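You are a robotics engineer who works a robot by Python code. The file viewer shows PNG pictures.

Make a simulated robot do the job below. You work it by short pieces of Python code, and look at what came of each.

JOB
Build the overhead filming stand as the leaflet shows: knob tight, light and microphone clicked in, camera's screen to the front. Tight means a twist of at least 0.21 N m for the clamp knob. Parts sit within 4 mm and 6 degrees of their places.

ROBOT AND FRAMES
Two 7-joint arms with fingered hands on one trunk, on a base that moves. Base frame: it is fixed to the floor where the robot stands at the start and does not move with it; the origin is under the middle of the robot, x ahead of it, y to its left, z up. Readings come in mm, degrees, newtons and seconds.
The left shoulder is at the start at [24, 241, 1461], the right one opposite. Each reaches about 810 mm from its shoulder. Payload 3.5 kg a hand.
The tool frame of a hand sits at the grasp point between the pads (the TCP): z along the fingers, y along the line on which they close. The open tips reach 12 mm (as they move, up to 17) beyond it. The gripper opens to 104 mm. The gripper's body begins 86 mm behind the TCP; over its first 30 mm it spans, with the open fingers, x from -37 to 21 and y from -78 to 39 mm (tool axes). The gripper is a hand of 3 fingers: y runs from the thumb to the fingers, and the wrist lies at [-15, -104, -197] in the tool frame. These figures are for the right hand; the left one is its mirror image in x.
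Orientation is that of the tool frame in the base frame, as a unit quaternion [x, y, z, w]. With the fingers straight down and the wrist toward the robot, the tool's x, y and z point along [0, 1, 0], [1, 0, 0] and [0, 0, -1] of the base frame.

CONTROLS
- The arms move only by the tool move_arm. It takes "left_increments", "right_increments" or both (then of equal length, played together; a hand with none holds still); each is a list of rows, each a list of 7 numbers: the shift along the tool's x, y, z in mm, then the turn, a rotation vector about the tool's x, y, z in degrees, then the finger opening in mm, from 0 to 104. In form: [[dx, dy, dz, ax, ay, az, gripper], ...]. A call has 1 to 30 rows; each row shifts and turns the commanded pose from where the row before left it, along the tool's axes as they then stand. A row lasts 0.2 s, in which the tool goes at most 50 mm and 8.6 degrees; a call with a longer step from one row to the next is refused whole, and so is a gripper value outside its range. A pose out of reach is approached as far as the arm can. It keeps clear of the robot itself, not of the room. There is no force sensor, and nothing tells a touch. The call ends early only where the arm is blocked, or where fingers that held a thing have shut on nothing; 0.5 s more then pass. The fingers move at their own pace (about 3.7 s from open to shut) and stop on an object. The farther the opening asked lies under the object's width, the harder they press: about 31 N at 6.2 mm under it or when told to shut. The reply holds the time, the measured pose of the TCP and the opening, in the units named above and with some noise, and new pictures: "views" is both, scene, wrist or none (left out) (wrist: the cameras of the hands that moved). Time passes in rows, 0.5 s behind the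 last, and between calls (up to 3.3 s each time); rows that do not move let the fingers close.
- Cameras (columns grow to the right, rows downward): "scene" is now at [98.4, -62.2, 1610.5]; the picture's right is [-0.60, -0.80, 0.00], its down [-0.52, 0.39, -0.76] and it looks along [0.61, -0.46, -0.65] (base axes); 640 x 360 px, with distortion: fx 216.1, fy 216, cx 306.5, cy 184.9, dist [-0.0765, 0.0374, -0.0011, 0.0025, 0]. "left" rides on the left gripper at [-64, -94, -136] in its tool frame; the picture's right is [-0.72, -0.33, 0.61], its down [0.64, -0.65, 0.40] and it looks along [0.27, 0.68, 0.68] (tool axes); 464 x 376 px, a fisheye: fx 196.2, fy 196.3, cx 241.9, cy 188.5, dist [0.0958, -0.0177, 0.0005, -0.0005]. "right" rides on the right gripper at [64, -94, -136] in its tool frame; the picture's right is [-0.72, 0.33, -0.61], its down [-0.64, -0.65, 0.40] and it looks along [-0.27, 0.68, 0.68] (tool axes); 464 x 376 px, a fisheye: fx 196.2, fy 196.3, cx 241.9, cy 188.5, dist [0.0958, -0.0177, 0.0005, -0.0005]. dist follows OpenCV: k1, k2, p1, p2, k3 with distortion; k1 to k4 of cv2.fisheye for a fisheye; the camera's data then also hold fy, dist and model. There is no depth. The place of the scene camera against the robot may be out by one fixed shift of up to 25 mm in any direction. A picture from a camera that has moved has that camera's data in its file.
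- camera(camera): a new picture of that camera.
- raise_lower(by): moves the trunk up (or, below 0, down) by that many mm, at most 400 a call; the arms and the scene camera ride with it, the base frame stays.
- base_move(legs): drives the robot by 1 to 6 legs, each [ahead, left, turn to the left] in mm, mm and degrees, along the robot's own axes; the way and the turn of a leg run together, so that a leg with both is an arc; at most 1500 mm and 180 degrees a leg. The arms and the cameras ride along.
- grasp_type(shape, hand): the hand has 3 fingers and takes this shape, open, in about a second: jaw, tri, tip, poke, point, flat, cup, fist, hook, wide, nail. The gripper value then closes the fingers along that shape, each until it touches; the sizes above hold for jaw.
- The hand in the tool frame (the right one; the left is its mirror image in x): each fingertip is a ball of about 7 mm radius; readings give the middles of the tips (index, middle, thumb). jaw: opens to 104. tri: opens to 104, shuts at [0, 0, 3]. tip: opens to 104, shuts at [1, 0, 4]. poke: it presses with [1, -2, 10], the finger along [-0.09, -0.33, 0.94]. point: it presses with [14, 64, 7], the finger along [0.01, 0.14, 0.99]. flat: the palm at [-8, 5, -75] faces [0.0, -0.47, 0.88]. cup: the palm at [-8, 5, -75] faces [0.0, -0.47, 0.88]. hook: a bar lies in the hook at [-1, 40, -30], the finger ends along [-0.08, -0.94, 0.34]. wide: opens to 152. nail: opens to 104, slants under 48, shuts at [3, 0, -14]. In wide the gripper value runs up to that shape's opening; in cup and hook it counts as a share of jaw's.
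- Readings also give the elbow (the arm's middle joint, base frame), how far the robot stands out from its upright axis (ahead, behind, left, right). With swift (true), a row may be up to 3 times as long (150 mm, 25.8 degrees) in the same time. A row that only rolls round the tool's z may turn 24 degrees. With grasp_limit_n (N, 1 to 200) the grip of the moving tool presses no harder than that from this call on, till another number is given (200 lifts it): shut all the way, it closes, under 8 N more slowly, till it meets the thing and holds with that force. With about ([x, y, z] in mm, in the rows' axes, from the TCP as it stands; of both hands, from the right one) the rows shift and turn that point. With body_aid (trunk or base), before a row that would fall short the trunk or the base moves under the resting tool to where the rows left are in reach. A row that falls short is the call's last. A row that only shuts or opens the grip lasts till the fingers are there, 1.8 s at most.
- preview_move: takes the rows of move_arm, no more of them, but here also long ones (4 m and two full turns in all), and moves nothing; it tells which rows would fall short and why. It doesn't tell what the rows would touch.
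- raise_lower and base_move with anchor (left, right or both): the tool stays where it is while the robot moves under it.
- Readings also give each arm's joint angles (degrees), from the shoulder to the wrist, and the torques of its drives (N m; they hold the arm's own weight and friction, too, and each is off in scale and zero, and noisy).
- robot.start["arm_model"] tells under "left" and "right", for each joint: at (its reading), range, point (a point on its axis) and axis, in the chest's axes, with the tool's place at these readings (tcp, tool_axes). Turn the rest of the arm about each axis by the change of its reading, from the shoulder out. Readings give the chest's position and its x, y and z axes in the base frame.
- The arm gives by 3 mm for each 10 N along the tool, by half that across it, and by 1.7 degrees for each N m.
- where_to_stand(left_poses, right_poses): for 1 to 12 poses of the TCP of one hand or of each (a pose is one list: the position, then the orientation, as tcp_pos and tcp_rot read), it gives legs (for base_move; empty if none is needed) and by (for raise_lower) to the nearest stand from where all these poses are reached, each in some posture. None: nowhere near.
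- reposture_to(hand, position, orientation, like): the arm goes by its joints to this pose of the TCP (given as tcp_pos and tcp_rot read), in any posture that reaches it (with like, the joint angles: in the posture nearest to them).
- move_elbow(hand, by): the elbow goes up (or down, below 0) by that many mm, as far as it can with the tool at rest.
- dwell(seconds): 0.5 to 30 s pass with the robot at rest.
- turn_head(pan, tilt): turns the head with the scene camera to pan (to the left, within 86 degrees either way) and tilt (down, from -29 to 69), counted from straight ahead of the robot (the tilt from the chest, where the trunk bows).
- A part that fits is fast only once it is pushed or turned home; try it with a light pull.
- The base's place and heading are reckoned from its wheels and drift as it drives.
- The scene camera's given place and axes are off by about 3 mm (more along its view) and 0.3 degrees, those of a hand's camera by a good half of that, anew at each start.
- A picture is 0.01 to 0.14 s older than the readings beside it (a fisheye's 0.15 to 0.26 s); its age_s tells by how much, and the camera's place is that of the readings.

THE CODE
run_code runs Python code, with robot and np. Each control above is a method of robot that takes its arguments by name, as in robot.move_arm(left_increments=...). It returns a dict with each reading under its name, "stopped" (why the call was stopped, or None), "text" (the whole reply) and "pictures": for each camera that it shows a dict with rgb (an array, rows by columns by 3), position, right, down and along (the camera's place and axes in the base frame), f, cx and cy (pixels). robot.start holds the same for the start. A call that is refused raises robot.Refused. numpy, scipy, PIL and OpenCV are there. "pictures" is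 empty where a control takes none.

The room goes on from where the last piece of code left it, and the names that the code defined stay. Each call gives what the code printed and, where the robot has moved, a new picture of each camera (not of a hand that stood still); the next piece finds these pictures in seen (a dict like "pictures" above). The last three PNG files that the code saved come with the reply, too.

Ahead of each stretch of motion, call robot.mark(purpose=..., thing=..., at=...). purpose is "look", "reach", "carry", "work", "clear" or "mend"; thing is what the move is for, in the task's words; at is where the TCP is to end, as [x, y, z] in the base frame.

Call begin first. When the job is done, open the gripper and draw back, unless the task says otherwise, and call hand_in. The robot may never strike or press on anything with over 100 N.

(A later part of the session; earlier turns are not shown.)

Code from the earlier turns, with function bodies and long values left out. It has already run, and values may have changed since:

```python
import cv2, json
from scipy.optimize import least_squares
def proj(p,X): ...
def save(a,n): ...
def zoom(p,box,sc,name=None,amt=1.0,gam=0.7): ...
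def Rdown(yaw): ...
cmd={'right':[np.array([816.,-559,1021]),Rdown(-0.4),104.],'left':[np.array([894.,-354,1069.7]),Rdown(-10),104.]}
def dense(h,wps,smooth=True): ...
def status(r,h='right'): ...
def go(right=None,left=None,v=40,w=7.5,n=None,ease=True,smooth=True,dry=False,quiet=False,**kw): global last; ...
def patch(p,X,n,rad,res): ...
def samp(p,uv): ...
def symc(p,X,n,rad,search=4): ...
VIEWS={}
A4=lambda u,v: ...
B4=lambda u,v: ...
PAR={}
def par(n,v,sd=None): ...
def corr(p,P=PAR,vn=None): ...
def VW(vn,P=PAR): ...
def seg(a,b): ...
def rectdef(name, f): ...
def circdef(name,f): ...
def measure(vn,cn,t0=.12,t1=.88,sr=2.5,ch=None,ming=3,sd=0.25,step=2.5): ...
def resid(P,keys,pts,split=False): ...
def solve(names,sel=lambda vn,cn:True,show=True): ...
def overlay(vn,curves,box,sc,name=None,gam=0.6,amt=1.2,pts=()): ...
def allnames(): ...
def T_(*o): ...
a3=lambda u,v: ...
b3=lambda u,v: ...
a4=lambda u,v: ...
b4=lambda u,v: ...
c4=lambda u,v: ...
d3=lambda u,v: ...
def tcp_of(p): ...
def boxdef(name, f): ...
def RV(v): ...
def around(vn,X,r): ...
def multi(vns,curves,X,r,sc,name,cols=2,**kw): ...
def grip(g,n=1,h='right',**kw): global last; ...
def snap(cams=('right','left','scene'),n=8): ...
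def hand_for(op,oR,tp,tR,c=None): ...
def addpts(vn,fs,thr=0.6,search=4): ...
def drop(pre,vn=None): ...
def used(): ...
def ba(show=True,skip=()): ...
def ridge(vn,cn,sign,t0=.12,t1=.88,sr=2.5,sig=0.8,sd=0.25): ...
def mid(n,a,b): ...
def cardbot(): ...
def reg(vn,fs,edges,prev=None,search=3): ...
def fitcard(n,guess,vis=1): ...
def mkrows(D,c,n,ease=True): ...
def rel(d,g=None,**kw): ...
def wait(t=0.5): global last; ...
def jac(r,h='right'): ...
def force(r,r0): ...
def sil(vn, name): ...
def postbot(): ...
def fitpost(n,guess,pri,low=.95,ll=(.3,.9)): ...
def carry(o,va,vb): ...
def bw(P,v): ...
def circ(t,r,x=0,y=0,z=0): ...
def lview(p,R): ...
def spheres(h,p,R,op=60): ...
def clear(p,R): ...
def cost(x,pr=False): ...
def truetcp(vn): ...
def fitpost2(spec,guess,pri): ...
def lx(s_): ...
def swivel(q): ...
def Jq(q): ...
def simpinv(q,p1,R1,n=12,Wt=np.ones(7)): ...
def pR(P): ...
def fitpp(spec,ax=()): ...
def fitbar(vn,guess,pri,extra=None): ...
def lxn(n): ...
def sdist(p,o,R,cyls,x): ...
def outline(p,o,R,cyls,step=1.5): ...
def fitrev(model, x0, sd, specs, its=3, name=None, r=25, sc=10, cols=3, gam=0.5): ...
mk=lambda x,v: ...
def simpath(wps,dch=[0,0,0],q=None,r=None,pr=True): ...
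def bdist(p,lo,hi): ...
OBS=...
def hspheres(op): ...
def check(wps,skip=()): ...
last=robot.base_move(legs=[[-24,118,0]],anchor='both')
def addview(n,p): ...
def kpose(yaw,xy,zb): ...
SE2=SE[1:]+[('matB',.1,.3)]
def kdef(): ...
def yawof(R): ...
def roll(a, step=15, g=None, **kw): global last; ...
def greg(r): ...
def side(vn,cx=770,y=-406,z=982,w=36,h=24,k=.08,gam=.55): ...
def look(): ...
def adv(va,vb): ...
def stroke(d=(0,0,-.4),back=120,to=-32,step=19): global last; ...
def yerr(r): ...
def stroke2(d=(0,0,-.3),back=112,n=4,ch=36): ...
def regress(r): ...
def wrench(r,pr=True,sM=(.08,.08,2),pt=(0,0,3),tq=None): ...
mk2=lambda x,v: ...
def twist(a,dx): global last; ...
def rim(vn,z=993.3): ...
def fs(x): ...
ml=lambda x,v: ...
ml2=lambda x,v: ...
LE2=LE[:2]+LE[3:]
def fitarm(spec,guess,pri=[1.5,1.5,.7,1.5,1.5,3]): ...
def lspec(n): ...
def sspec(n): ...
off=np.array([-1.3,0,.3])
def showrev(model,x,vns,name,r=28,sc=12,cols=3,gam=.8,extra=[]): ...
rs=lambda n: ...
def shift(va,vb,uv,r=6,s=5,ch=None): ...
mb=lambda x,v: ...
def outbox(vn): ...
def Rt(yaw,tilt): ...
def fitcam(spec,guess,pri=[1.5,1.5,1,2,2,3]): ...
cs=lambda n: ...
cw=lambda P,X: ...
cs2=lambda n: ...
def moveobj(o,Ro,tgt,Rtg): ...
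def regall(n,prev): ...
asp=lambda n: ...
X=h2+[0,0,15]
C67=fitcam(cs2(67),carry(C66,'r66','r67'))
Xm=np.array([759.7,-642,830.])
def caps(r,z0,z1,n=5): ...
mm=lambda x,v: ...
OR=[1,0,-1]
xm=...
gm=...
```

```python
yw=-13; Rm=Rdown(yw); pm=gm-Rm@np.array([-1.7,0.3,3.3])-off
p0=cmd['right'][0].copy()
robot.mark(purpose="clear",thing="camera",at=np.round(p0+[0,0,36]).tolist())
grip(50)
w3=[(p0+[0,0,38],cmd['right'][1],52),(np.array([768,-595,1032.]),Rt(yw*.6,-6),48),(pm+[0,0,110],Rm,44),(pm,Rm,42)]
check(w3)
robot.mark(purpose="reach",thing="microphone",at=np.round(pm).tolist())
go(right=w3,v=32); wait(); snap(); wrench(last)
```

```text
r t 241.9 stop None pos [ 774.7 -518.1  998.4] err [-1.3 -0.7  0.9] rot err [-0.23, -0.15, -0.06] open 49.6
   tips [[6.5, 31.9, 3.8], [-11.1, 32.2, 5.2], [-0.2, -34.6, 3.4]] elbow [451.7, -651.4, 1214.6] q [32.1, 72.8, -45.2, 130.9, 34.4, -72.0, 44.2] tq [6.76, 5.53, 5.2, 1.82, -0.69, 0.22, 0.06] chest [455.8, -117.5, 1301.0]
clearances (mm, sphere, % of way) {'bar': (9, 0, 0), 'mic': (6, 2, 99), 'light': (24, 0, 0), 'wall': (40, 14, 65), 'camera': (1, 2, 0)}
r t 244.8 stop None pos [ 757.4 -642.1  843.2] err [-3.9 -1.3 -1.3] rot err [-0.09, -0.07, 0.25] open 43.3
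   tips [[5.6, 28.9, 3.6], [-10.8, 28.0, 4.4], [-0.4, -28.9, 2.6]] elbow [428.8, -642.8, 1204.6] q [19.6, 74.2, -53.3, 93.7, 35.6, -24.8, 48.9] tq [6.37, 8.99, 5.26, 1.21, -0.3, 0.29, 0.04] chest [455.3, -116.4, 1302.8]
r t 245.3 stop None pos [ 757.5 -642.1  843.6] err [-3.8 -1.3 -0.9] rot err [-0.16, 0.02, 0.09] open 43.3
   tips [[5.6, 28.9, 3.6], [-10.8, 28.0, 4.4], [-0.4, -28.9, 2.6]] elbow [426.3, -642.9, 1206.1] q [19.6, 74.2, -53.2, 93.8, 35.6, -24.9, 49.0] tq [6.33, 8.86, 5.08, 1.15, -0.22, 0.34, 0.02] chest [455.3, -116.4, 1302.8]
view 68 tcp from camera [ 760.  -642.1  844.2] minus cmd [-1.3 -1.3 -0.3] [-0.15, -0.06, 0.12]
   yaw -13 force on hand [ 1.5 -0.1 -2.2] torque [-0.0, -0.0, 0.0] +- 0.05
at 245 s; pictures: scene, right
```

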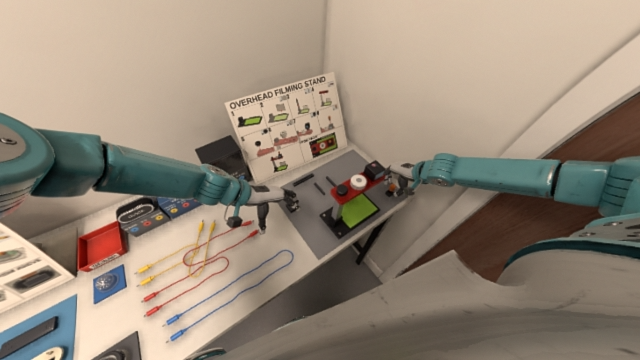

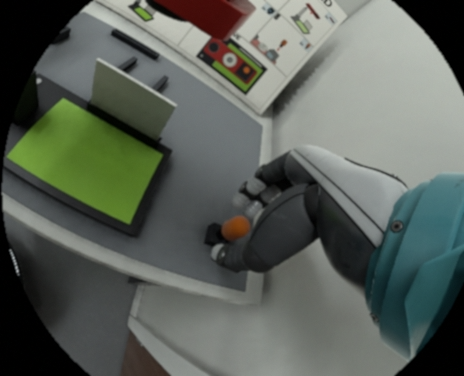

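```python
RE6=[('greenF',.2,.9),('greenR',.1,.9),('matF',.3,.9),('matR',.05,.12)]
PAR['v_r68']=np.array([0,1,0,0,-.05,.13])
reg('r68',['lring','lor'],RE6[:3],search=4); reg('l68',[],LE2,'l67'); reg('s68',[],SE2[:-1],'s67')
tp,tR=truetcp('r68'); print(tp-cmd['right'][0])
xm=fitrev(mm,xm,[1,1,1,.3,.5,1.5,1.5],[(v,OR,-1,5,None) for v in('r68','r7','r8','r13','r65','r66','r67','s65')],name='a.png',r=26,sc=7,cols=4)
print('mic centre in tool',tR.T@(xm[:3]-tp))
multi(['r68'],[],Xm,40,11,'b.png',cols=1,gam=.5)
C68=fitcam([('l68','cmbTR',.15,.85),('l68','cmbVFL',.1,.5),('l68','cmbVBL',.1,.5),('s68','cmbVBL',.2,.7),('s68','cmbTB',.2,.8),('s68','cmbTR',.2,.8),('s68','cmbj',0,.8)],C67,pri=[1,1,1,1,1,1.5])
save(np.hstack([overlay('l68',['cmb'],around('l68',X,25),14),overlay('s68',['cmb'],around('s68',X,25),14)]),'c.png')
```

```text
r68 lring [-0.1  0.3] 0.1; r68 lor [-0.1  0.4] 0.22; 
rms 0.42 bad: {}
v_r68 [-0.45, 0.48, 0.05, -0.1, -0.15, 0.26] +- [0.2, 0.51, 0.53, 0.16, 0.09, 0.04]
rms 0.41 bad: {}

rms 0.34 bad: {}
v_l68 [0.44, 1.57, -0.0, 0.01, -0.03, 0.21] +- [0.86, 0.92, 1.18, 0.15, 0.14, 0.08]
rms 0.35 bad: {}

rms 0.26 bad: {}
v_s68 [-0.94, 1.3, 0.19, -0.03, 0.01, 0.11] +- [1.2, 1.23, 1.35, 0.1, 0.11, 0.09]
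rms 0.26 bad: {}
[-1.  -0.7  0.1]
[760.38, -643.89, 840.62, 9.25, 5.86, -0.37, 0.27] +- [0.07, 0.14, 0.15, 0.05, 0.13, 0.94, 0.52] [('r68', 47, 0.45), ('r7', 38, 0.1), ('r8', 40, 0.18), ('r13', 42, 0.26), ('r65', 24, 0.21), ('r66', 25, 0.16), ('r67', 26, 0.17), ('s65', 13, 0.28)]
mic centre in tool [-2.3  0.6  4. ]
rms 1.03 bad: {('s68', 'cmbj'): 0.0}
rms 0.51 bad: {}
cam [773.04, -520.73, 1007.27, -0.66, -0.27, 0.04] +- [0.29, 0.4, 0.31, 0.8, 0.66, 0.89]
rms 0.52 bad: {}
bottom centre [ 773.2 -521.1  972.6]
at 245 s; pictures: a.png, b.png, c.png
```

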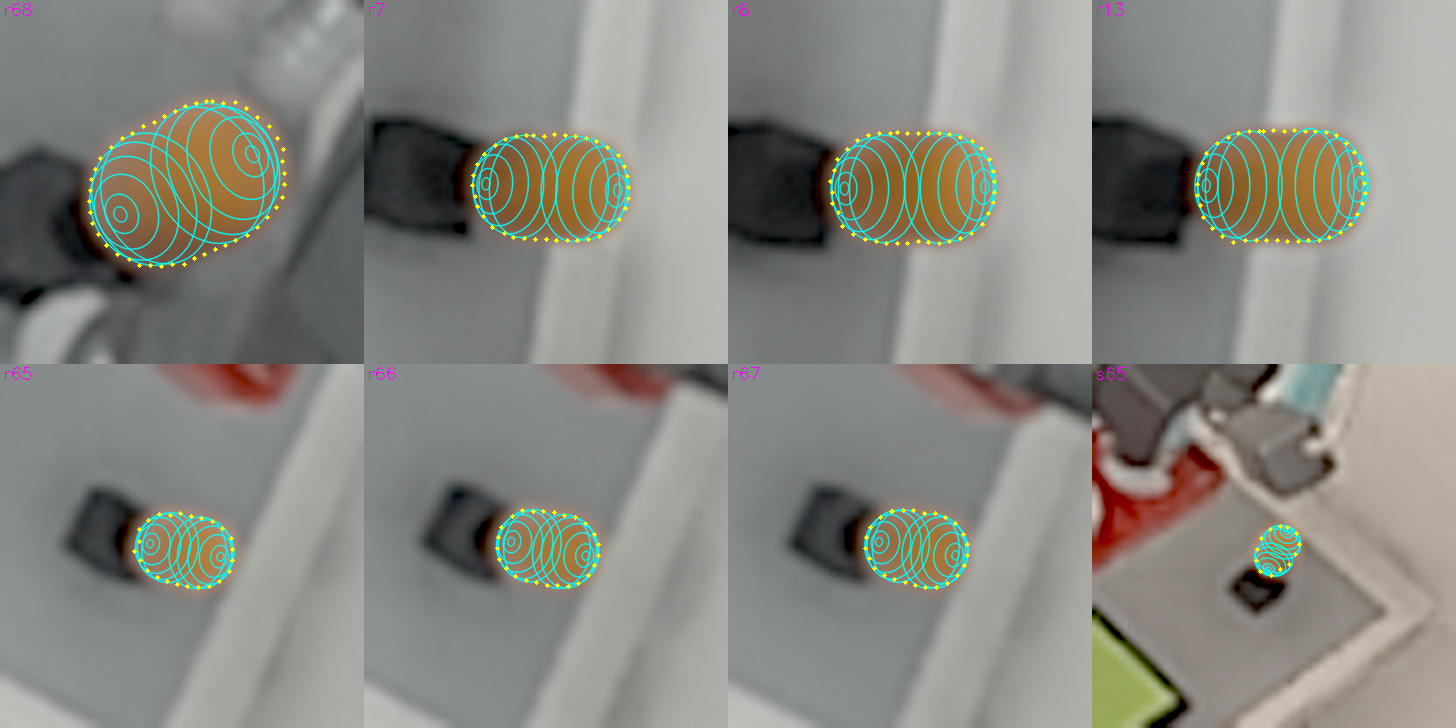

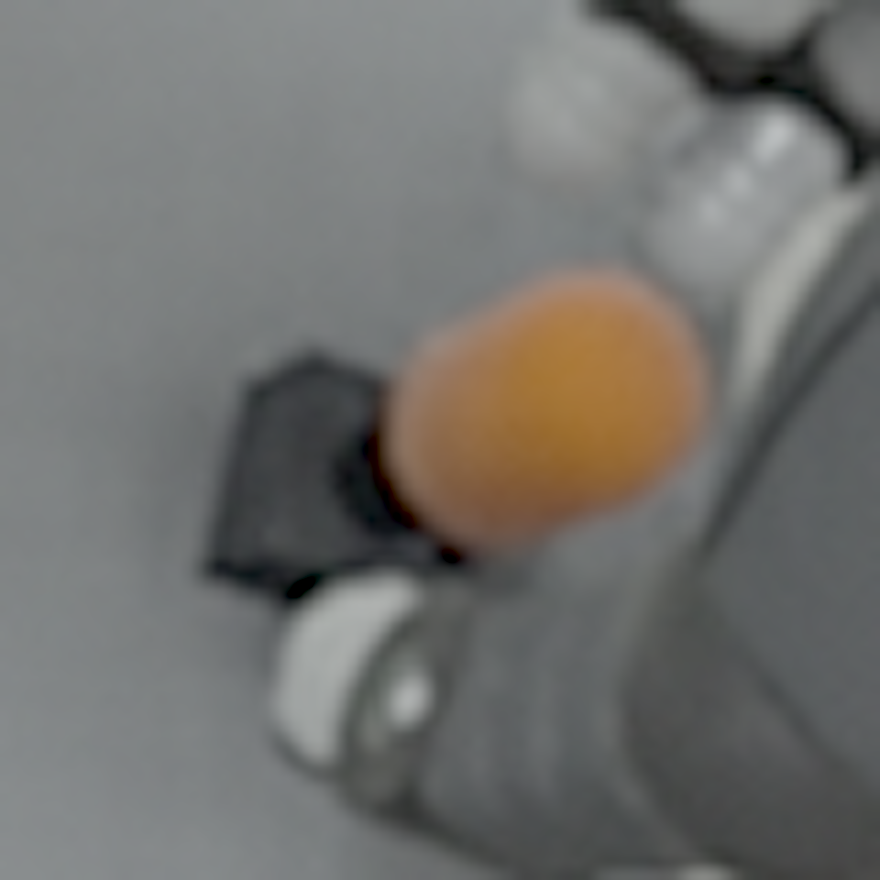

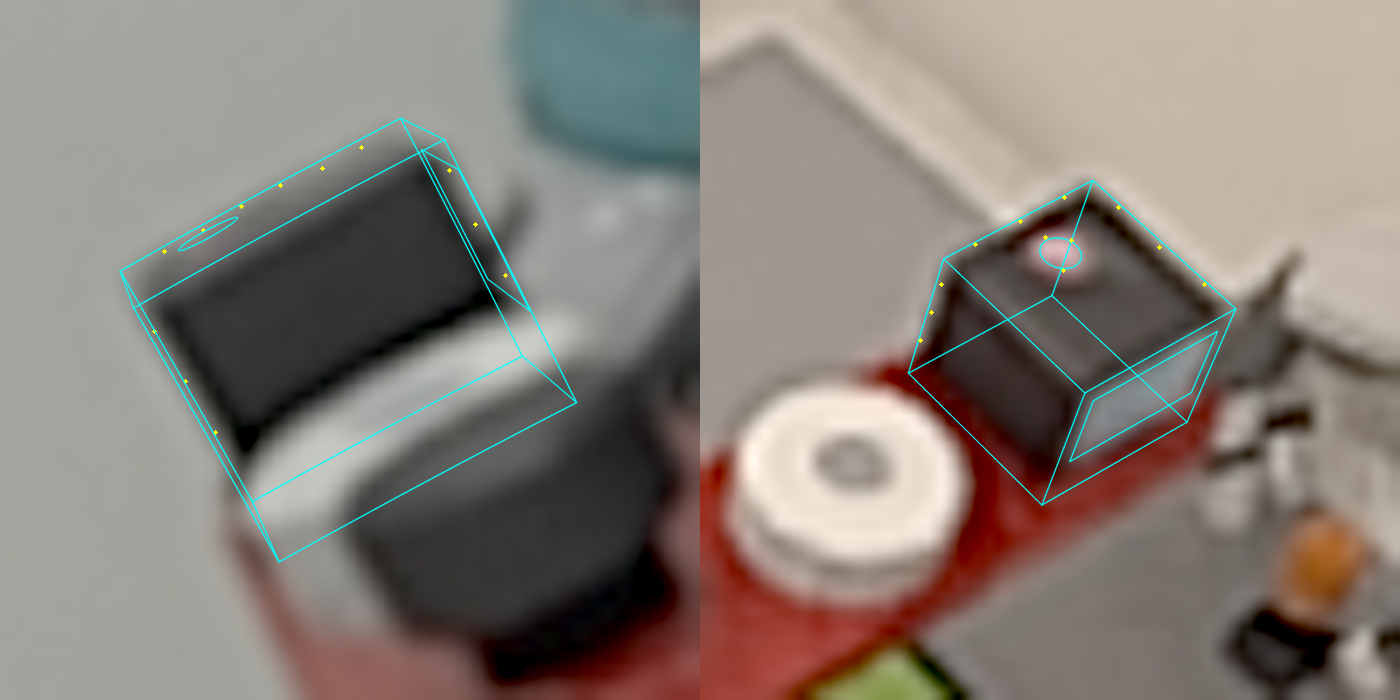

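```python
grip(0,grasp_limit_n=12); wait(); snap(); wrench(last)
PAR['v_r69']=PAR['v_r68'].copy(); reg('r69',['lring','lor'],RE6[:3],search=4)
multi(['r68','r69'],[],Xm,36,11,'b.png',cols=2,gam=.5)
```

```text
r t 247.6 stop None pos [ 758.9 -641.9  844.1] err [-2.4 -1.1 -0.4] rot err [-0.16, 0.02, 0.09] open 13.6
   tips [[6.3, 10.0, 4.0], [-11.6, 11.5, 2.9], [0.0, -17.1, 2.0]] elbow [426.3, -642.9, 1206.1] q [19.6, 74.2, -53.2, 93.9, 35.6, -25.0, 49.0] tq [6.72, 8.37, 5.12, 0.94, -0.25, 0.33, 0.03] chest [455.3, -116.4, 1302.8]
r t 248.1 stop None pos [ 758.9 -641.9  844.1] err [-2.4 -1.1 -0.4] rot err [-0.16, 0.02, 0.09] open 12.9
   tips [[6.3, 9.3, 3.6], [-11.6, 11.5, 2.9], [0.0, -15.9, 2.7]] elbow [426.3, -642.9, 1206.1] q [19.6, 74.2, -53.2, 93.9, 35.6, -25.0, 49.0] tq [6.73, 8.87, 5.17, 1.17, -0.21, 0.33, 0.03] chest [455.3, -116.4, 1302.8]
view 69 tcp from camera [ 760.3 -641.9  844.5] minus cmd [-1.  -1.1 -0. ] [-0.14, -0.07, 0.12]
   yaw -13 force on hand [ 1.5 -0.1 -2.6] torque [0.0, -0.01, 0.02] +- 0.05
r69 lring [0. 0.] 0.1; r69 lor [0.1 0.1] 0.21; 
rms 0.43 bad: {}
v_r69 [-0.59, 0.43, 0.0, -0.1, -0.15, 0.27] +- [0.2, 0.51, 0.53, 0.16, 0.09, 0.04]
rms 0.41 bad: {}
at 248 s; pictures: scene, right, b.png
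```

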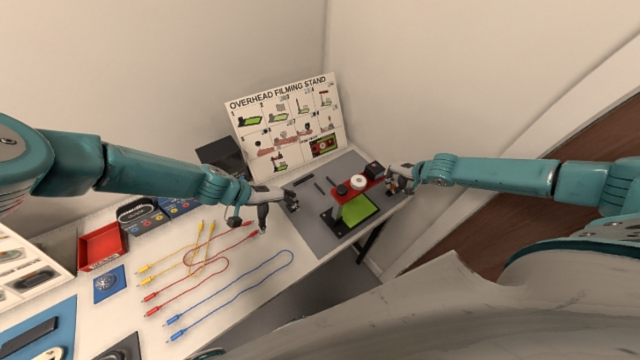

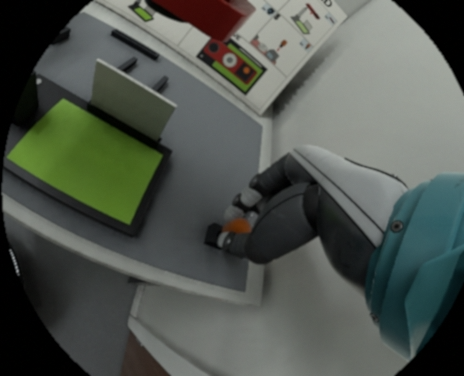

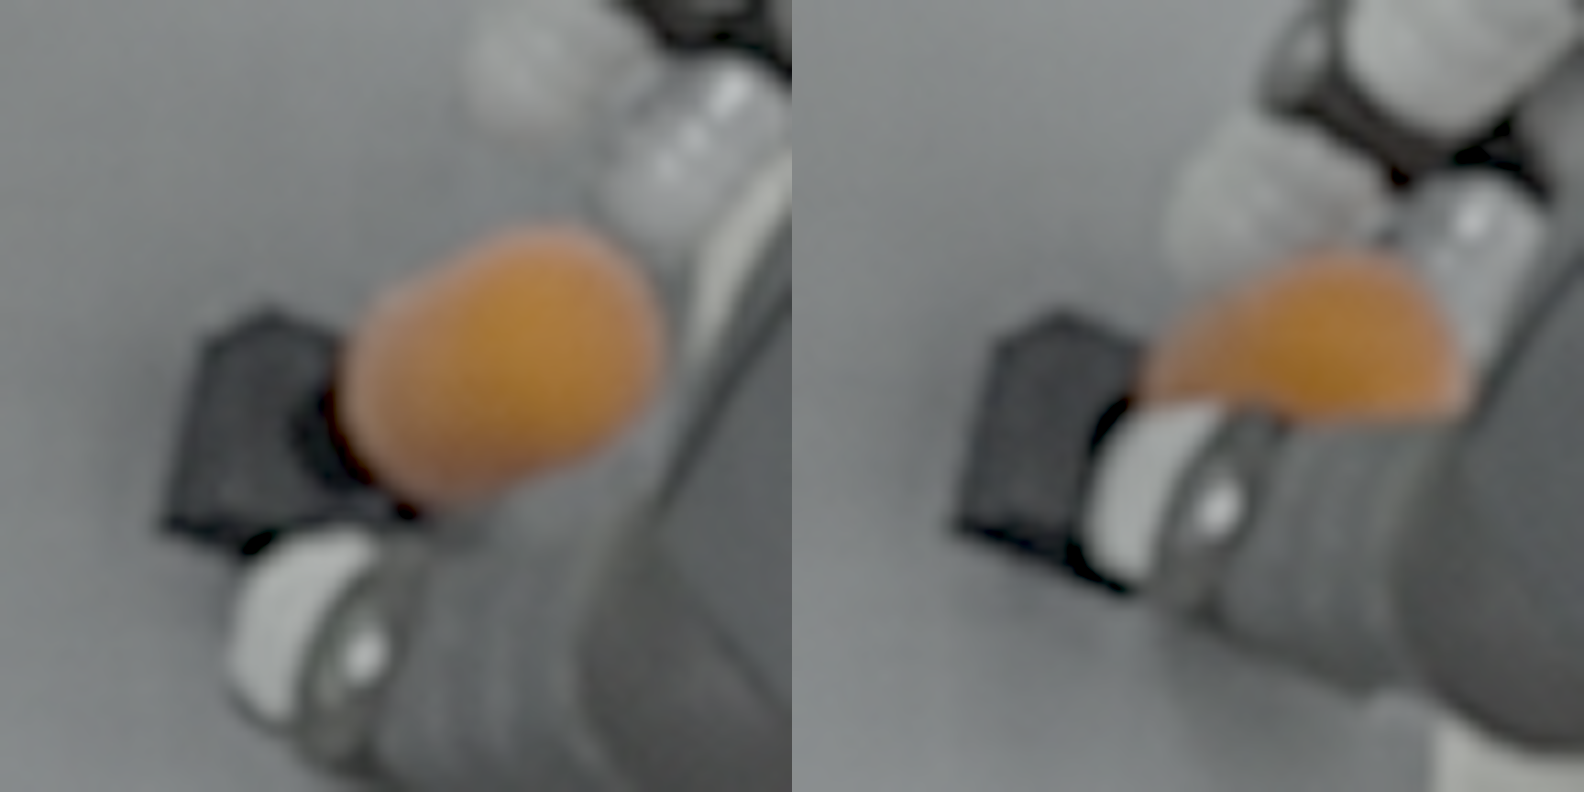

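```python
J=cw(PAR,PAR['scr'][3:6]).ravel(); print('jack',J)
Rj=Rdown(-8); MT=np.array([-1.9,0.2,44.0]); pj=J+[0,0,6]-Rj@MT-off
p0=cmd['right'][0].copy()
w4=[(p0+[0,0,90],Rm,0),(np.array([765,-622,1030.]),Rdown(-11),0),(np.array([778,-555,1078.]),Rdown(-9),0),(pj,Rj,0)]
check(w4,skip=('mic',)); simpath([('a',w[0],w[1]) for w in w4])
Pp,Rr,G=dense('right',w4); bot=Pp+Rr.apply(MT)
cl={k_:round(float(bdist(bot,*OBS[k_]).min()),1) for k_ in('bar','camera')}; print(cl)
if min(cl.values())>5:
    robot.mark(purpose="carry",thing="microphone",at=np.round(pj-[0,0,20]).tolist())
    rel([0,0,22],n=4); x=wrench(last)
    if x[2]>-6:
        go(right=w4,v=32,grasp_limit_n=26); wait(1.0); snap(); wrench(last)
```

```text
jack [ 781.4 -520.7 1008.3]
clearances (mm, sphere, % of way) {'wall': (40, 14, 32), 'camera': (39, 2, 99)}
   a [ 24.4  85.6 -50.9 106.5  47.  -31.8  46.2] elbow [ 411.7 -656.8 1265.6] sw 104.5
   a [ 30.7  94.1 -44.6 116.8  61.7 -41.1  39.4] elbow [ 396.  -657.3 1312. ] sw 101.0
   a [ 36.8  87.7 -37.7 126.8  60.8 -59.1  44.5] elbow [ 413.6 -658.8 1289.2] sw 89.0
   a [ 36.4  80.9 -39.1 130.1  53.1 -64.3  49.4] elbow [ 433.4 -656.5 1258.3] sw 84.5
{'bar': 37.0, 'camera': 6.0}
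r t 249.3 stop None pos [ 760.3 -642.4  866.4] err [-1.  -1.6 -0.1] rot err [-0.16, 0.02, 0.09] open 13.2
   tips [[6.3, 9.3, 3.6], [-11.0, 13.7, 3.1], [-0.5, -16.2, 2.1]] elbow [422.9, -649.2, 1222.2] q [20.4, 77.2, -52.7, 97.3, 37.9, -26.7, 48.6] tq [7.07, 9.04, 5.21, 1.12, -0.14, 0.41, 0.0] chest [455.3, -116.4, 1302.8]
   yaw -13 force on hand [ 1.7 -0.2 -2.9] torque [-0.02, -0.01, -0.04] +- 0.05
r t 251.9 stop None pos [ 779.4 -520.1 1058.4] err [-3.3 -1.3  0.4] rot err [-0.09, -0.08, -0.19] open 4.3
   tips [[7.4, -4.2, 0.2], [-11.6, 16.5, 5.0], [-2.3, -10.0, 2.0]] elbow [431.2, -658.5, 1259.0] q [33.8, 81.2, -36.5, 130.5, 53.1, -64.4, 49.6] tq [6.42, 6.69, 5.42, 0.6, -0.36, 0.42, -0.02] chest [455.2, -116.3, 1302.8]
r t 252.9 stop None pos [ 779.5 -520.5 1058.3] err [-3.2 -1.7  0.3] rot err [-0.09, -0.08, -0.19] open 2.7
   tips [[5.9, -4.0, 0.7], [-11.6, 16.2, 6.1], [-2.7, -10.7, 2.0]] elbow [431.2, -658.5, 1259.0] q [33.8, 81.3, -36.5, 130.5, 53.1, -64.3, 49.5] tq [6.96, 6.71, 5.59, 0.92, -0.47, 0.35, 0.02] chest [455.3, -116.4, 1302.8]
view 70 tcp from camera [ 781.8 -519.9 1057.8] minus cmd [-1.  -1.1 -0.1] [0.03, -0.05, -0.26]
   yaw -8 force on hand [ 0.7  0.1 -0.9] torque [-0.0, 0.01, 0.0] +- 0.05
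at 253 s; pictures: scene, right
```

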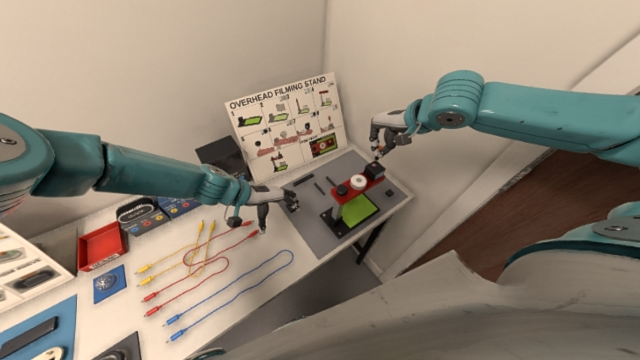

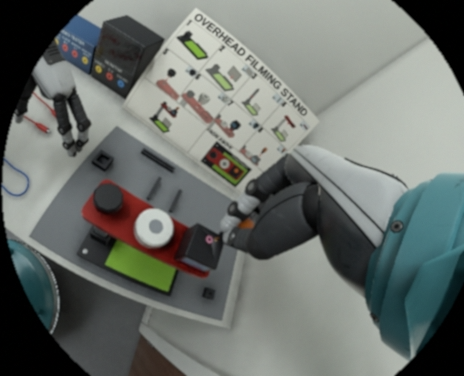

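```python
regall(70,67)
Xj=J+[0,0,22]
multi(['r70'],[],Xj,42,11,'a.png',cols=1,gam=.55)
multi(['l70'],[],Xj,32,14,'b.png',cols=1,gam=.6)
multi(['s70'],[],Xj,26,17,'c.png',cols=1,gam=.55)
```

```text
r70 screwF [-0.2 -0.2] 0.12; r70 lring [ 0.1 -0.2] 0.15; r70 lor [ 0.1 -0.2] 0.25; 
rms 0.28 bad: {}
v_r70 [-0.31, 0.49, 0.45, -0.13, 0.01, 0.19] +- [0.63, 0.7, 0.4, 0.1, 0.09, 0.04]
rms 0.29 bad: {}

rms 0.32 bad: {}
v_l70 [0.32, 1.53, -0.04, 0.02, -0.03, 0.22] +- [0.86, 0.92, 1.18, 0.15, 0.14, 0.08]
rms 0.32 bad: {}

rms 0.26 bad: {}
v_s70 [-0.94, 1.33, 0.22, -0.03, 0.01, 0.11] +- [1.2, 1.23, 1.35, 0.1, 0.11, 0.09]
rms 0.27 bad: {}
true-cmd [-1.1 -0.6  0.5]
at 253 s; pictures: a.png, b.png, c.png
```

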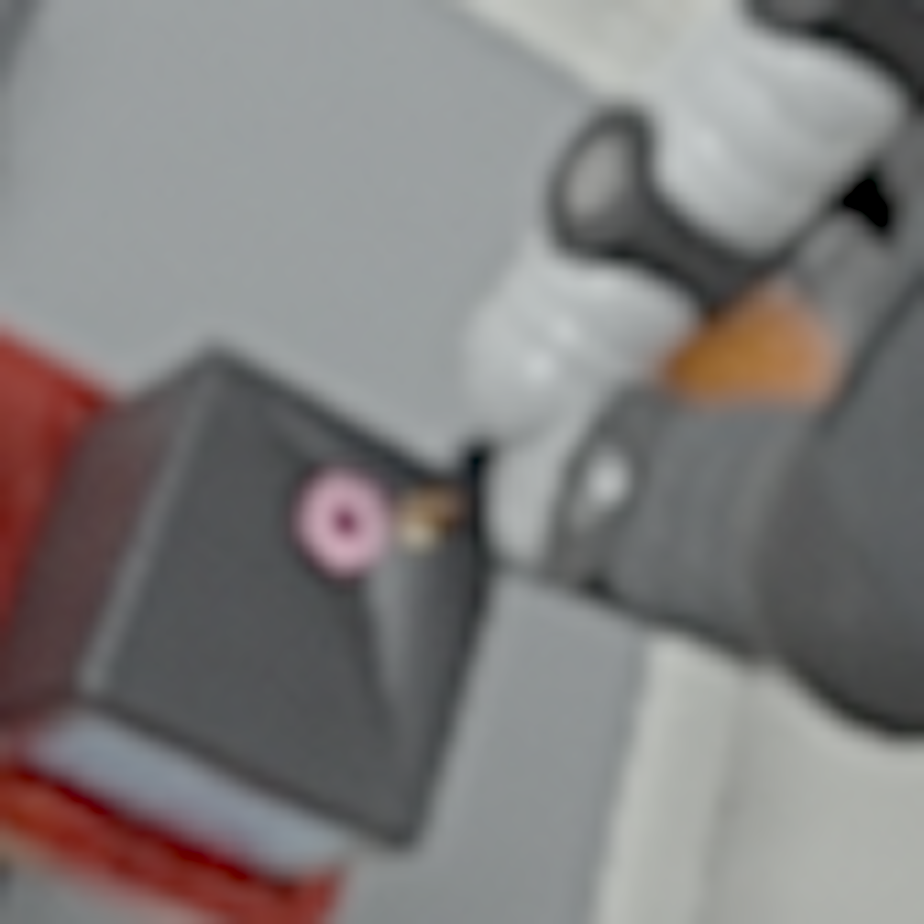

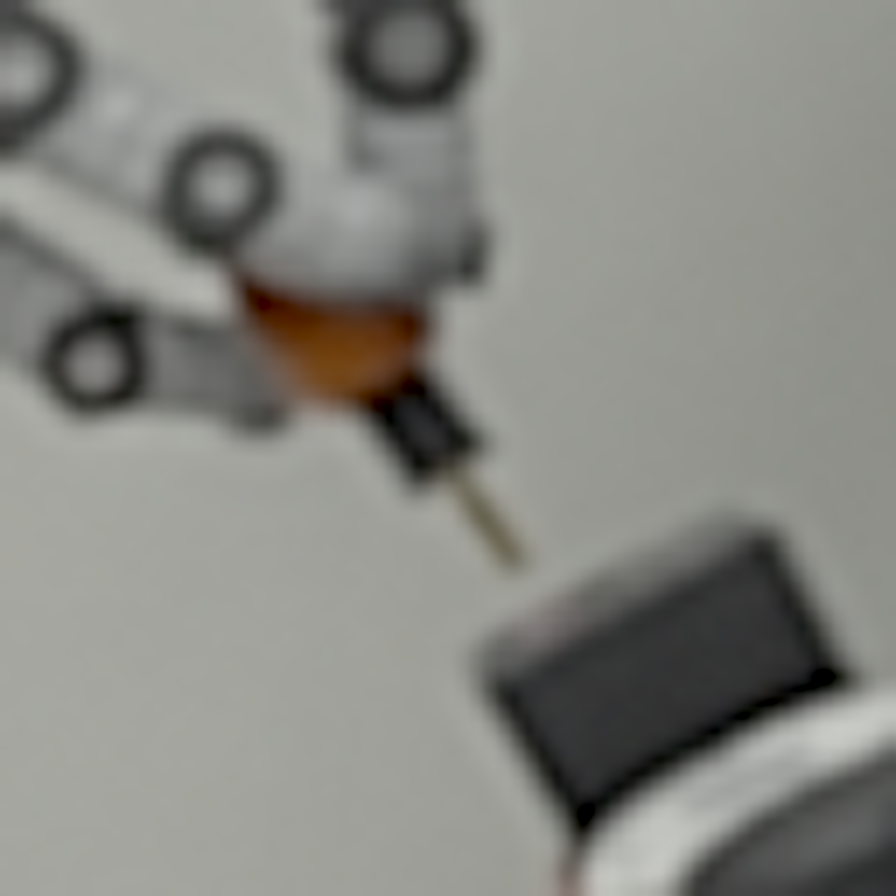

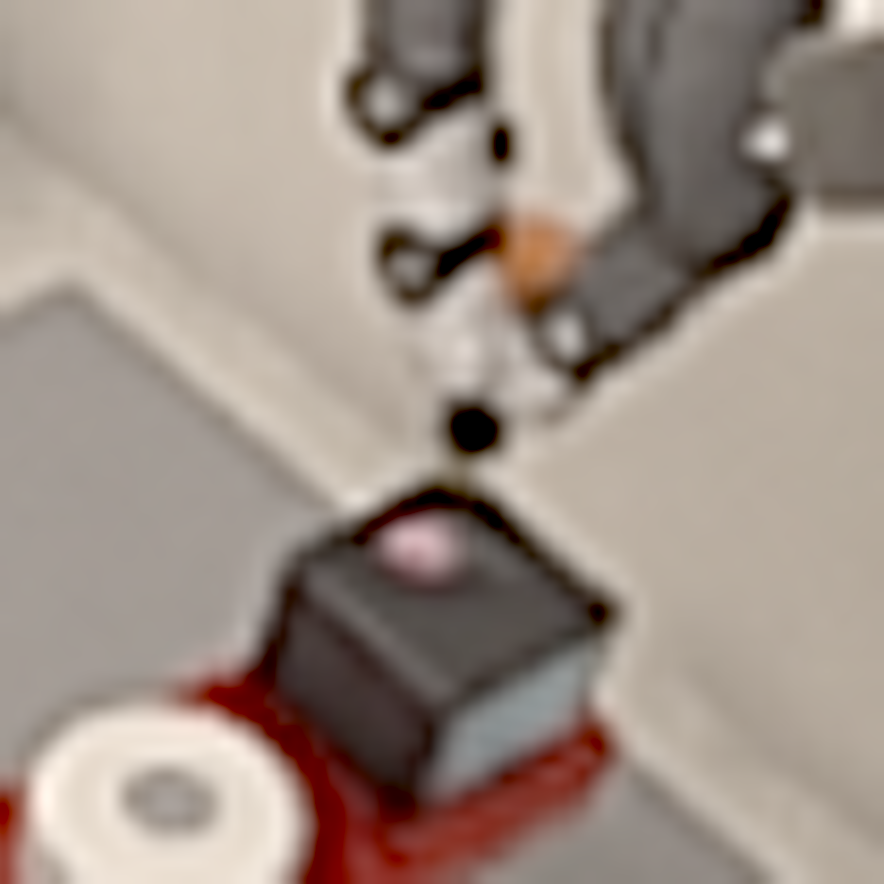

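```python
cs3=lambda n:[('r%d'%n,'cmbj',0,.93),('r%d'%n,'cmbTB',.1,.6),('r%d'%n,'cmbTR',.15,.6),('r%d'%n,'cmbVBL',.15,.6),('l%d'%n,'cmbTR',.15,.55),('l%d'%n,'cmbVFL',.1,.5),('l%d'%n,'cmbVBL',.1,.5),('s%d'%n,'cmbVBL',.2,.7),('s%d'%n,'cmbTR',.15,.6)]
C70=fitcam(cs3(70),C68,pri=[1,1,1,.7,.7,1.5]); J=cw(PAR,PAR['scr'][3:6]).ravel(); print('jack',J)
def zp(v,X,r,sc,x,y): b=around(v,X,r); return np.array([b[0]+(x+.5)/sc-.5,b[1]+(y+.5)/sc-.5])
tip=T_(('r70',zp('r70',Xj,42,11,412,528)),('l70',zp('l70',Xj,32,14,514,564)))
col=T_(('s70',zp('s70',Xj,26,17,472,432)),('l70',zp('l70',Xj,32,14,432,445)))
print(tip,col)
mic=lambda x,v:(x[:3],RV([x[3],x[4],0]),[[(1.0,0),(1.75,1.2),(1.75,x[5])],[(x[7],x[5]),(x[7],x[6]-13)],caps(9.4,x[6]-5.8,x[6]+5.8)])
t0=np.array(tip[0] if isinstance(tip,tuple) else tip); x70=np.r_[t0-[0,0,1],5,6,15,41,4.7]
showrev(mic,x70,['r70','l70','s70'],'a.png',r=30,sc=9,cols=3,gam=.55,extra=['cmbj','cmbT'])
```

```text
rms 0.54 bad: {}
rms 0.54 bad: {}
cam [772.87, -520.76, 1006.92, -0.96, -0.08, 0.12] +- [0.17, 0.15, 0.25, 0.5, 0.56, 0.47]
rms 0.55 bad: {}
bottom centre [ 772.9 -521.3  972.2]
jack [ 781.2 -520.7 1007.9]
(array([ 781.4, -525. , 1014.4]), [[0.2, -0.3], [0.2, -0.0]]) (array([ 782.6, -524.7, 1031.5]), [[-0.1, -0.2], [0.4, 0.0]])
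at 253 s; pictures: a.png
```

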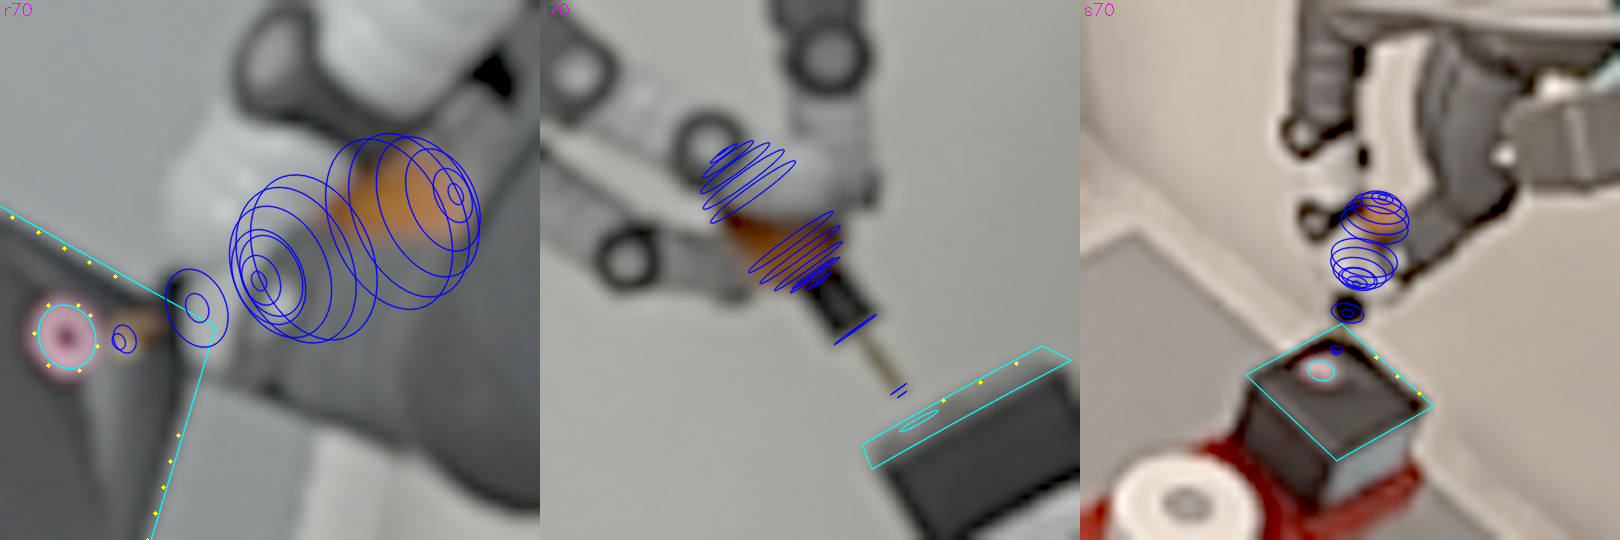

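```python
from scipy.ndimage import gaussian_filter
from scipy.spatial import ConvexHull
SS=4
def cover(p,X3,bx,sig):
    uv=proj(p,X3); eq=ConvexHull(uv).equations
    gx=bx[0]+(np.arange((bx[2]-bx[0])*SS)+.5)/SS-.5; gy=bx[1]+(np.arange((bx[3]-bx[1])*SS)+.5)/SS-.5
    d=(gx[None,:,None]*eq[:,0]+gy[:,None,None]*eq[:,1]+eq[:,2]).max(-1)
    return np.clip(.5-d*SS,0,1)
def down(c,sig): c=gaussian_filter(c,sig*SS,mode='nearest'); return c.reshape(c.shape[0]//SS,SS,-1,SS).mean((1,3))
T24=np.linspace(0,1,20,endpoint=False)
def prims(x):
    o,R,cy=mic(x,None); return [np.vstack([o+circ(T24,r,0,0,z)@R.T for r,z in c]) for c in cy]
def segmask(p,bx,A,B,r):
    a,b=proj(p,np.array([A,B])); G=np.stack(np.meshgrid(np.arange(bx[0],bx[2]),np.arange(bx[1],bx[3])),-1); d=b-a; L_=np.linalg.norm(d); d/=L_
    s=(G-a)@d; return (s>0)&(s<L_)&(np.abs((G-a)@[-d[1],d[0]])<r)
def fitmic(n,x0,sd,name=None,zl=(-3,33),zr=(-3.2,7.5),Jz=None):
    x0=np.array(x0,float); sd=np.array(sd,float); x=x0.copy()
    for it in range(2):
        o,R,_=mic(x,None); ax=lambda z:o+R[:,2]*z; regs=[]
        for vn,kind in(('l%d'%n,'l'),('r%d'%n,'rp'),('r%d'%n,'rf'),('s%d'%n,'sf'),('s%d'%n,'sc')):
            p=VW(vn); im=p['rgb'].astype(float)
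            bx=np.array(around(vn,ax({'l':15,'rp':4,'rf':50,'sf':50,'sc':17}[kind]),{'l':16,'rp':8,'rf':14,'sf':7,'sc':6}[kind])).astype(int); I=im[bx[1]:bx[3],bx[0]:bx[2]]
            G=np.stack(np.meshgrid(np.arange(bx[0],bx[2]),np.arange(bx[1],bx[3])),-1)
            if kind=='l':
                m=segmask(p,bx,ax(zl[0]),ax(zl[1]),6.5); regs.append((p,bx,m,I,[0,1,2],.62,3.))
            elif kind=='rp':
                m=segmask(p,bx,ax(zr[0]),ax(zr[1]),5)&(np.linalg.norm(G-proj(p,J).ravel(),axis=-1)>5.3); regs.append((p,bx,m,I[...,1:2]-I[...,2:3],[0],.75,4.))
            elif kind=='rf':
                c=proj(p,ax(x[6]+5.8)).ravel(); D=G-c; m=(D[...,1]<0.5)&(D[...,0]>1)&(np.linalg.norm(D,axis=-1)<13)&(np.linalg.norm(D,axis=-1)>7); regs.append((p,bx,m,I[...,0:1]-I[...,1:2],[2],.9,5.))
            elif kind=='sf':
                m=segmask(p,bx,ax(47),ax(68),6)&((G-proj(p,ax(47)).ravel())[...,0]>-1); regs.append((p,bx,m,I[...,0:1]-I[...,1:2],[2],.8,6.))
            else:
                m=segmask(p,bx,ax(8),ax(21),3.5); regs.append((p,bx,m,I.mean(-1,keepdims=True),[1,0],.6,14.))
        def rend(x,full=False):
            P_=prims(x); out=[]; ims=[]
            for p,bx,m,I,ids,sig,ns in regs:
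                if m.sum()<8: continue
                cv=[cover(p,P_[i],bx,sig) for i in sorted(ids)]
                for i in range(len(cv)-1):
                    for j in range(i+1,len(cv)): cv[i]=cv[i]*(1-cv[j])
                A=np.stack([np.ones(m.shape)]+[down(c,sig) for c in cv],-1); co=np.linalg.lstsq(A[m],I[m],rcond=None)[0]
                out.append(((A[m]@co-I[m])/ns/np.sqrt(I.shape[2])).ravel()); ims.append((I,A@co,m))
            if full: return ims,out
            r=np.concatenate(out); return np.r_[np.sign(r)*np.sqrt(6*np.log1p(r*r/6)),(x-x0)/sd]
        st=np.array([.05,.05,.05,.1,.1,.05,.05,.05])
        res=least_squares(rend,x,jac=lambda x:(lambda r0:np.stack([(rend(x+np.eye(8)[i]*st[i])-r0)/st[i] for i in range(8)],1))(rend(x)),x_scale=st,max_nfev=12); x=res.x
    print('mic',np.round(x,2).tolist(),'+-',np.round(np.sqrt(np.diag(np.linalg.pinv(res.jac.T@res.jac))),2).tolist())
    if name:
        ims,out=rend(x,True); print([round(float(np.sqrt(np.mean(o**2))),2) for o in out]); t=[]
        for I,M,m in ims:
            lo,hi=I.min(),I.max(); f=lambda A:cv2.resize(np.clip((A*np.ones(3)-lo)/(hi-lo)*255,0,255).astype(np.uint8),(300,300),interpolation=cv2.INTER_NEAREST)
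            t.append(np.vstack([f(I),f(np.where(m[...,None],M,lo))]))
        save(np.hstack(t),name)
    return x
M70=fitmic(70,np.r_[781.4,-525,1013.8,1,6,15,41,4.7],[1.5,1.5,1.5,5,5,1,1.5,.5],'b.png')
showrev(mic,M70,['r70','l70','s70'],'a.png',r=30,sc=9,cols=3,gam=.55,extra=['cmbj'])
tp,tR=truetcp('r70'); print('foam centre in tool',tR.T@(M70[:3]+RV([M70[3],M70[4],0])[:,2]*M70[6]-tp))
```

```text
mic [781.31, -524.45, 1013.74, 5.12, 5.05, 14.36, 40.02, 5.25] +- [0.05, 0.23, 0.15, 0.4, 0.12, 0.16, 0.16, 0.03]
[1.12, 0.67, 0.93, 1.24, 0.67]
foam centre in tool [-8.1  4.3  5. ]
at 253 s; pictures: b.png, a.png
```

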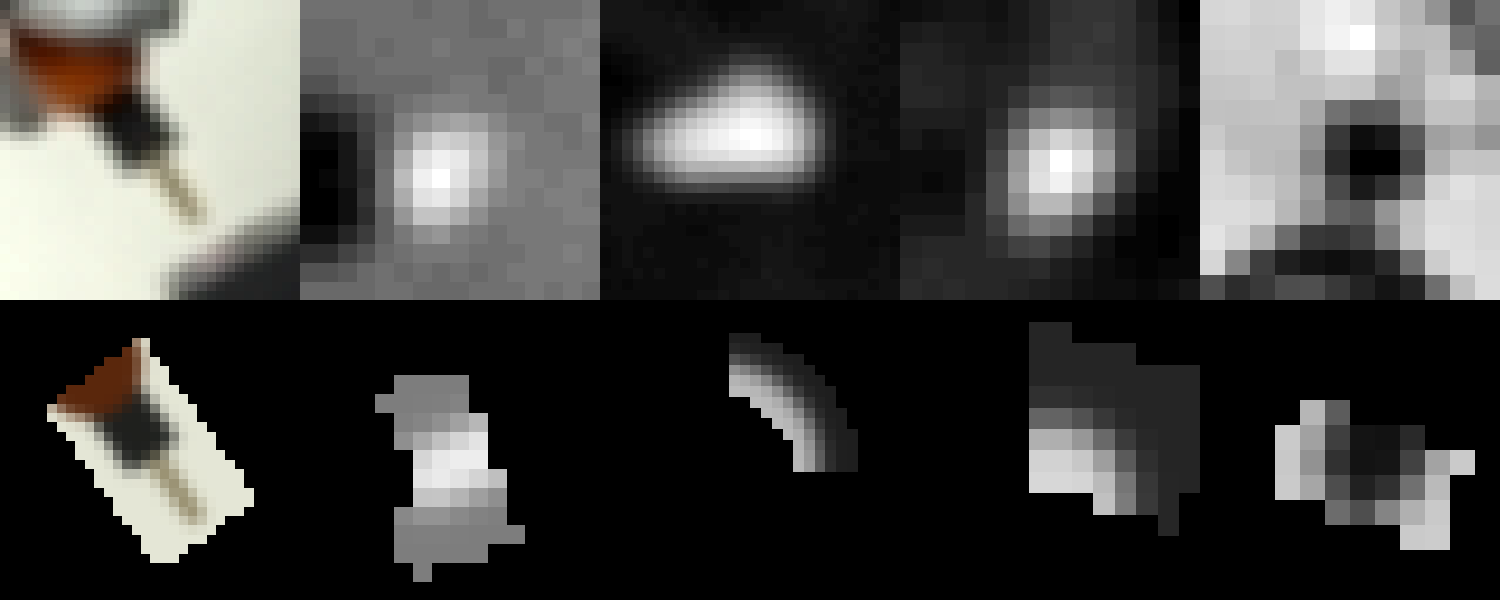

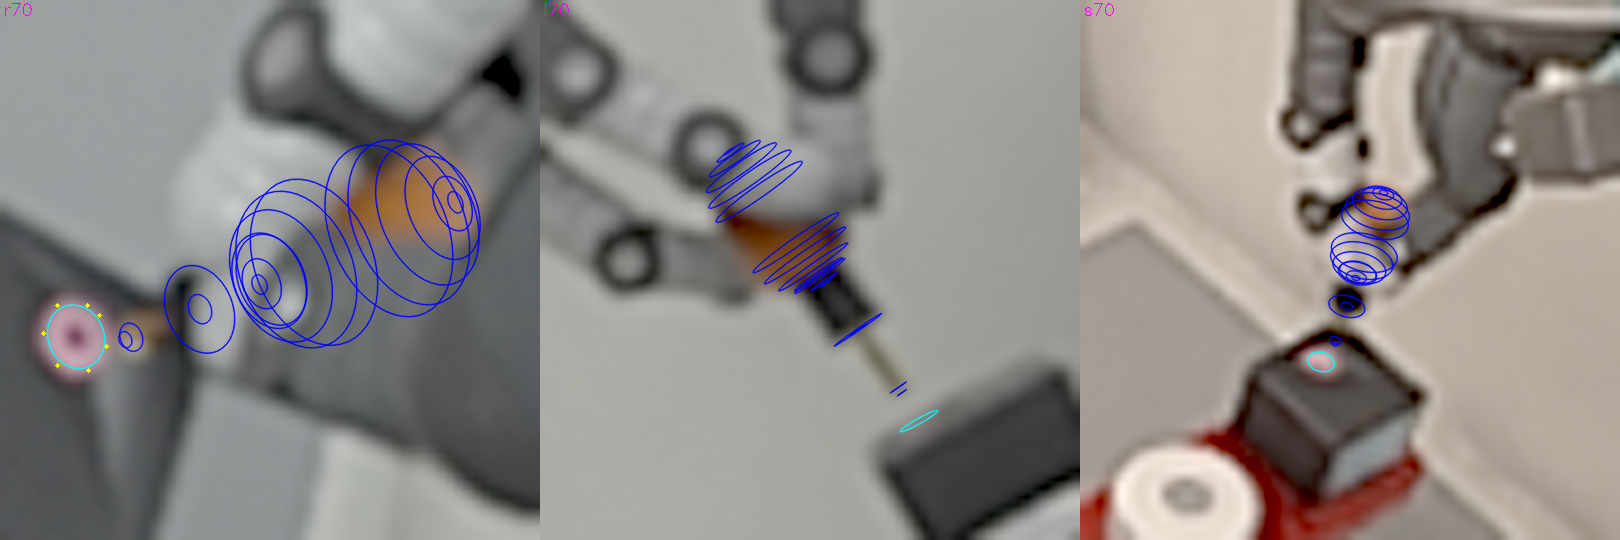

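```python
p_,R_=moveobj(M70[:3],RV([4.8,5.05,0]),J+[0,0,2.6],RV([-.3,0,0]))
go(right=[(p_,R_,0)],n=4); wait(1.0); snap(); wrench(last)
regall(71,70)
Mc=carry(np.r_[M70[:5],0],'r70','r71'); print('carried',Mc)
Xk=J+[0,0,10]
multi(['r70','r71'],[],Xk,30,13,'a.png',cols=2,gam=.6)
multi(['l70','l71'],[],Xk,24,16,'b.png',cols=2,gam=.6)
```

```text
r t 254.2 stop None pos [ 776.4 -513.7 1053.3] err [-2.4 -2.6 -0.7] rot err [0.11, -0.22, -0.29] open 2.8
   tips [[5.5, -4.3, 1.5], [-11.0, 16.2, 5.5], [-4.0, -11.8, 2.3]] elbow [427.2, -657.9, 1260.6] q [30.2, 82.2, -38.1, 136.8, 39.1, -64.3, 57.7] tq [6.54, 5.96, 5.25, 0.87, -0.52, 0.27, -0.02] chest [455.2, -116.4, 1302.8]
r t 255.2 stop None pos [ 776.6 -513.6 1053.4] err [-2.2 -2.5 -0.6] rot err [0.11, -0.22, -0.29] open 2.4
   tips [[3.6, -4.9, 1.1], [-11.0, 16.2, 5.5], [-4.0, -11.8, 2.3]] elbow [427.2, -657.9, 1260.6] q [30.2, 82.2, -38.0, 136.7, 39.2, -64.3, 57.6] tq [6.56, 6.42, 5.18, 1.17, -0.63, 0.31, 0.02] chest [455.3, -116.4, 1302.8]
view 71 tcp from camera [ 778.1 -512.5 1054.1] minus cmd [-0.7 -1.4  0.1] [0.05, -0.21, -0.31]
   yaw -8 force on hand [ 0.2  0.2 -0.6] torque [0.02, 0.02, -0.06] +- 0.06
r71 screwF [0.2 0.3] 0.09; r71 lring [0.2 0.1] 0.18; r71 lor [0.2 0.1] 0.27; 
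rms 0.26 bad: {}
v_r71 [-0.68, 0.68, 0.02, -0.02, -0.07, 0.18] +- [0.57, 0.66, 0.38, 0.09, 0.09, 0.04]
rms 0.25 bad: {}

rms 0.33 bad: {}
v_l71 [0.31, 1.48, -0.08, 0.02, -0.03, 0.23] +- [0.86, 0.92, 1.18, 0.15, 0.14, 0.08]
rms 0.34 bad: {}

rms 0.29 bad: {}
v_s71 [-0.95, 1.3, 0.19, -0.03, 0.01, 0.12] +- [1.2, 1.23, 1.35, 0.1, 0.11, 0.09]
rms 0.28 bad: {}
true-cmd [-0.9 -0.4  0.3]
carried [ 781.6 -520.4 1010.3    0.2   -0.2   -0. ]
at 255 s; pictures: scene, right, a.png, b.png
```

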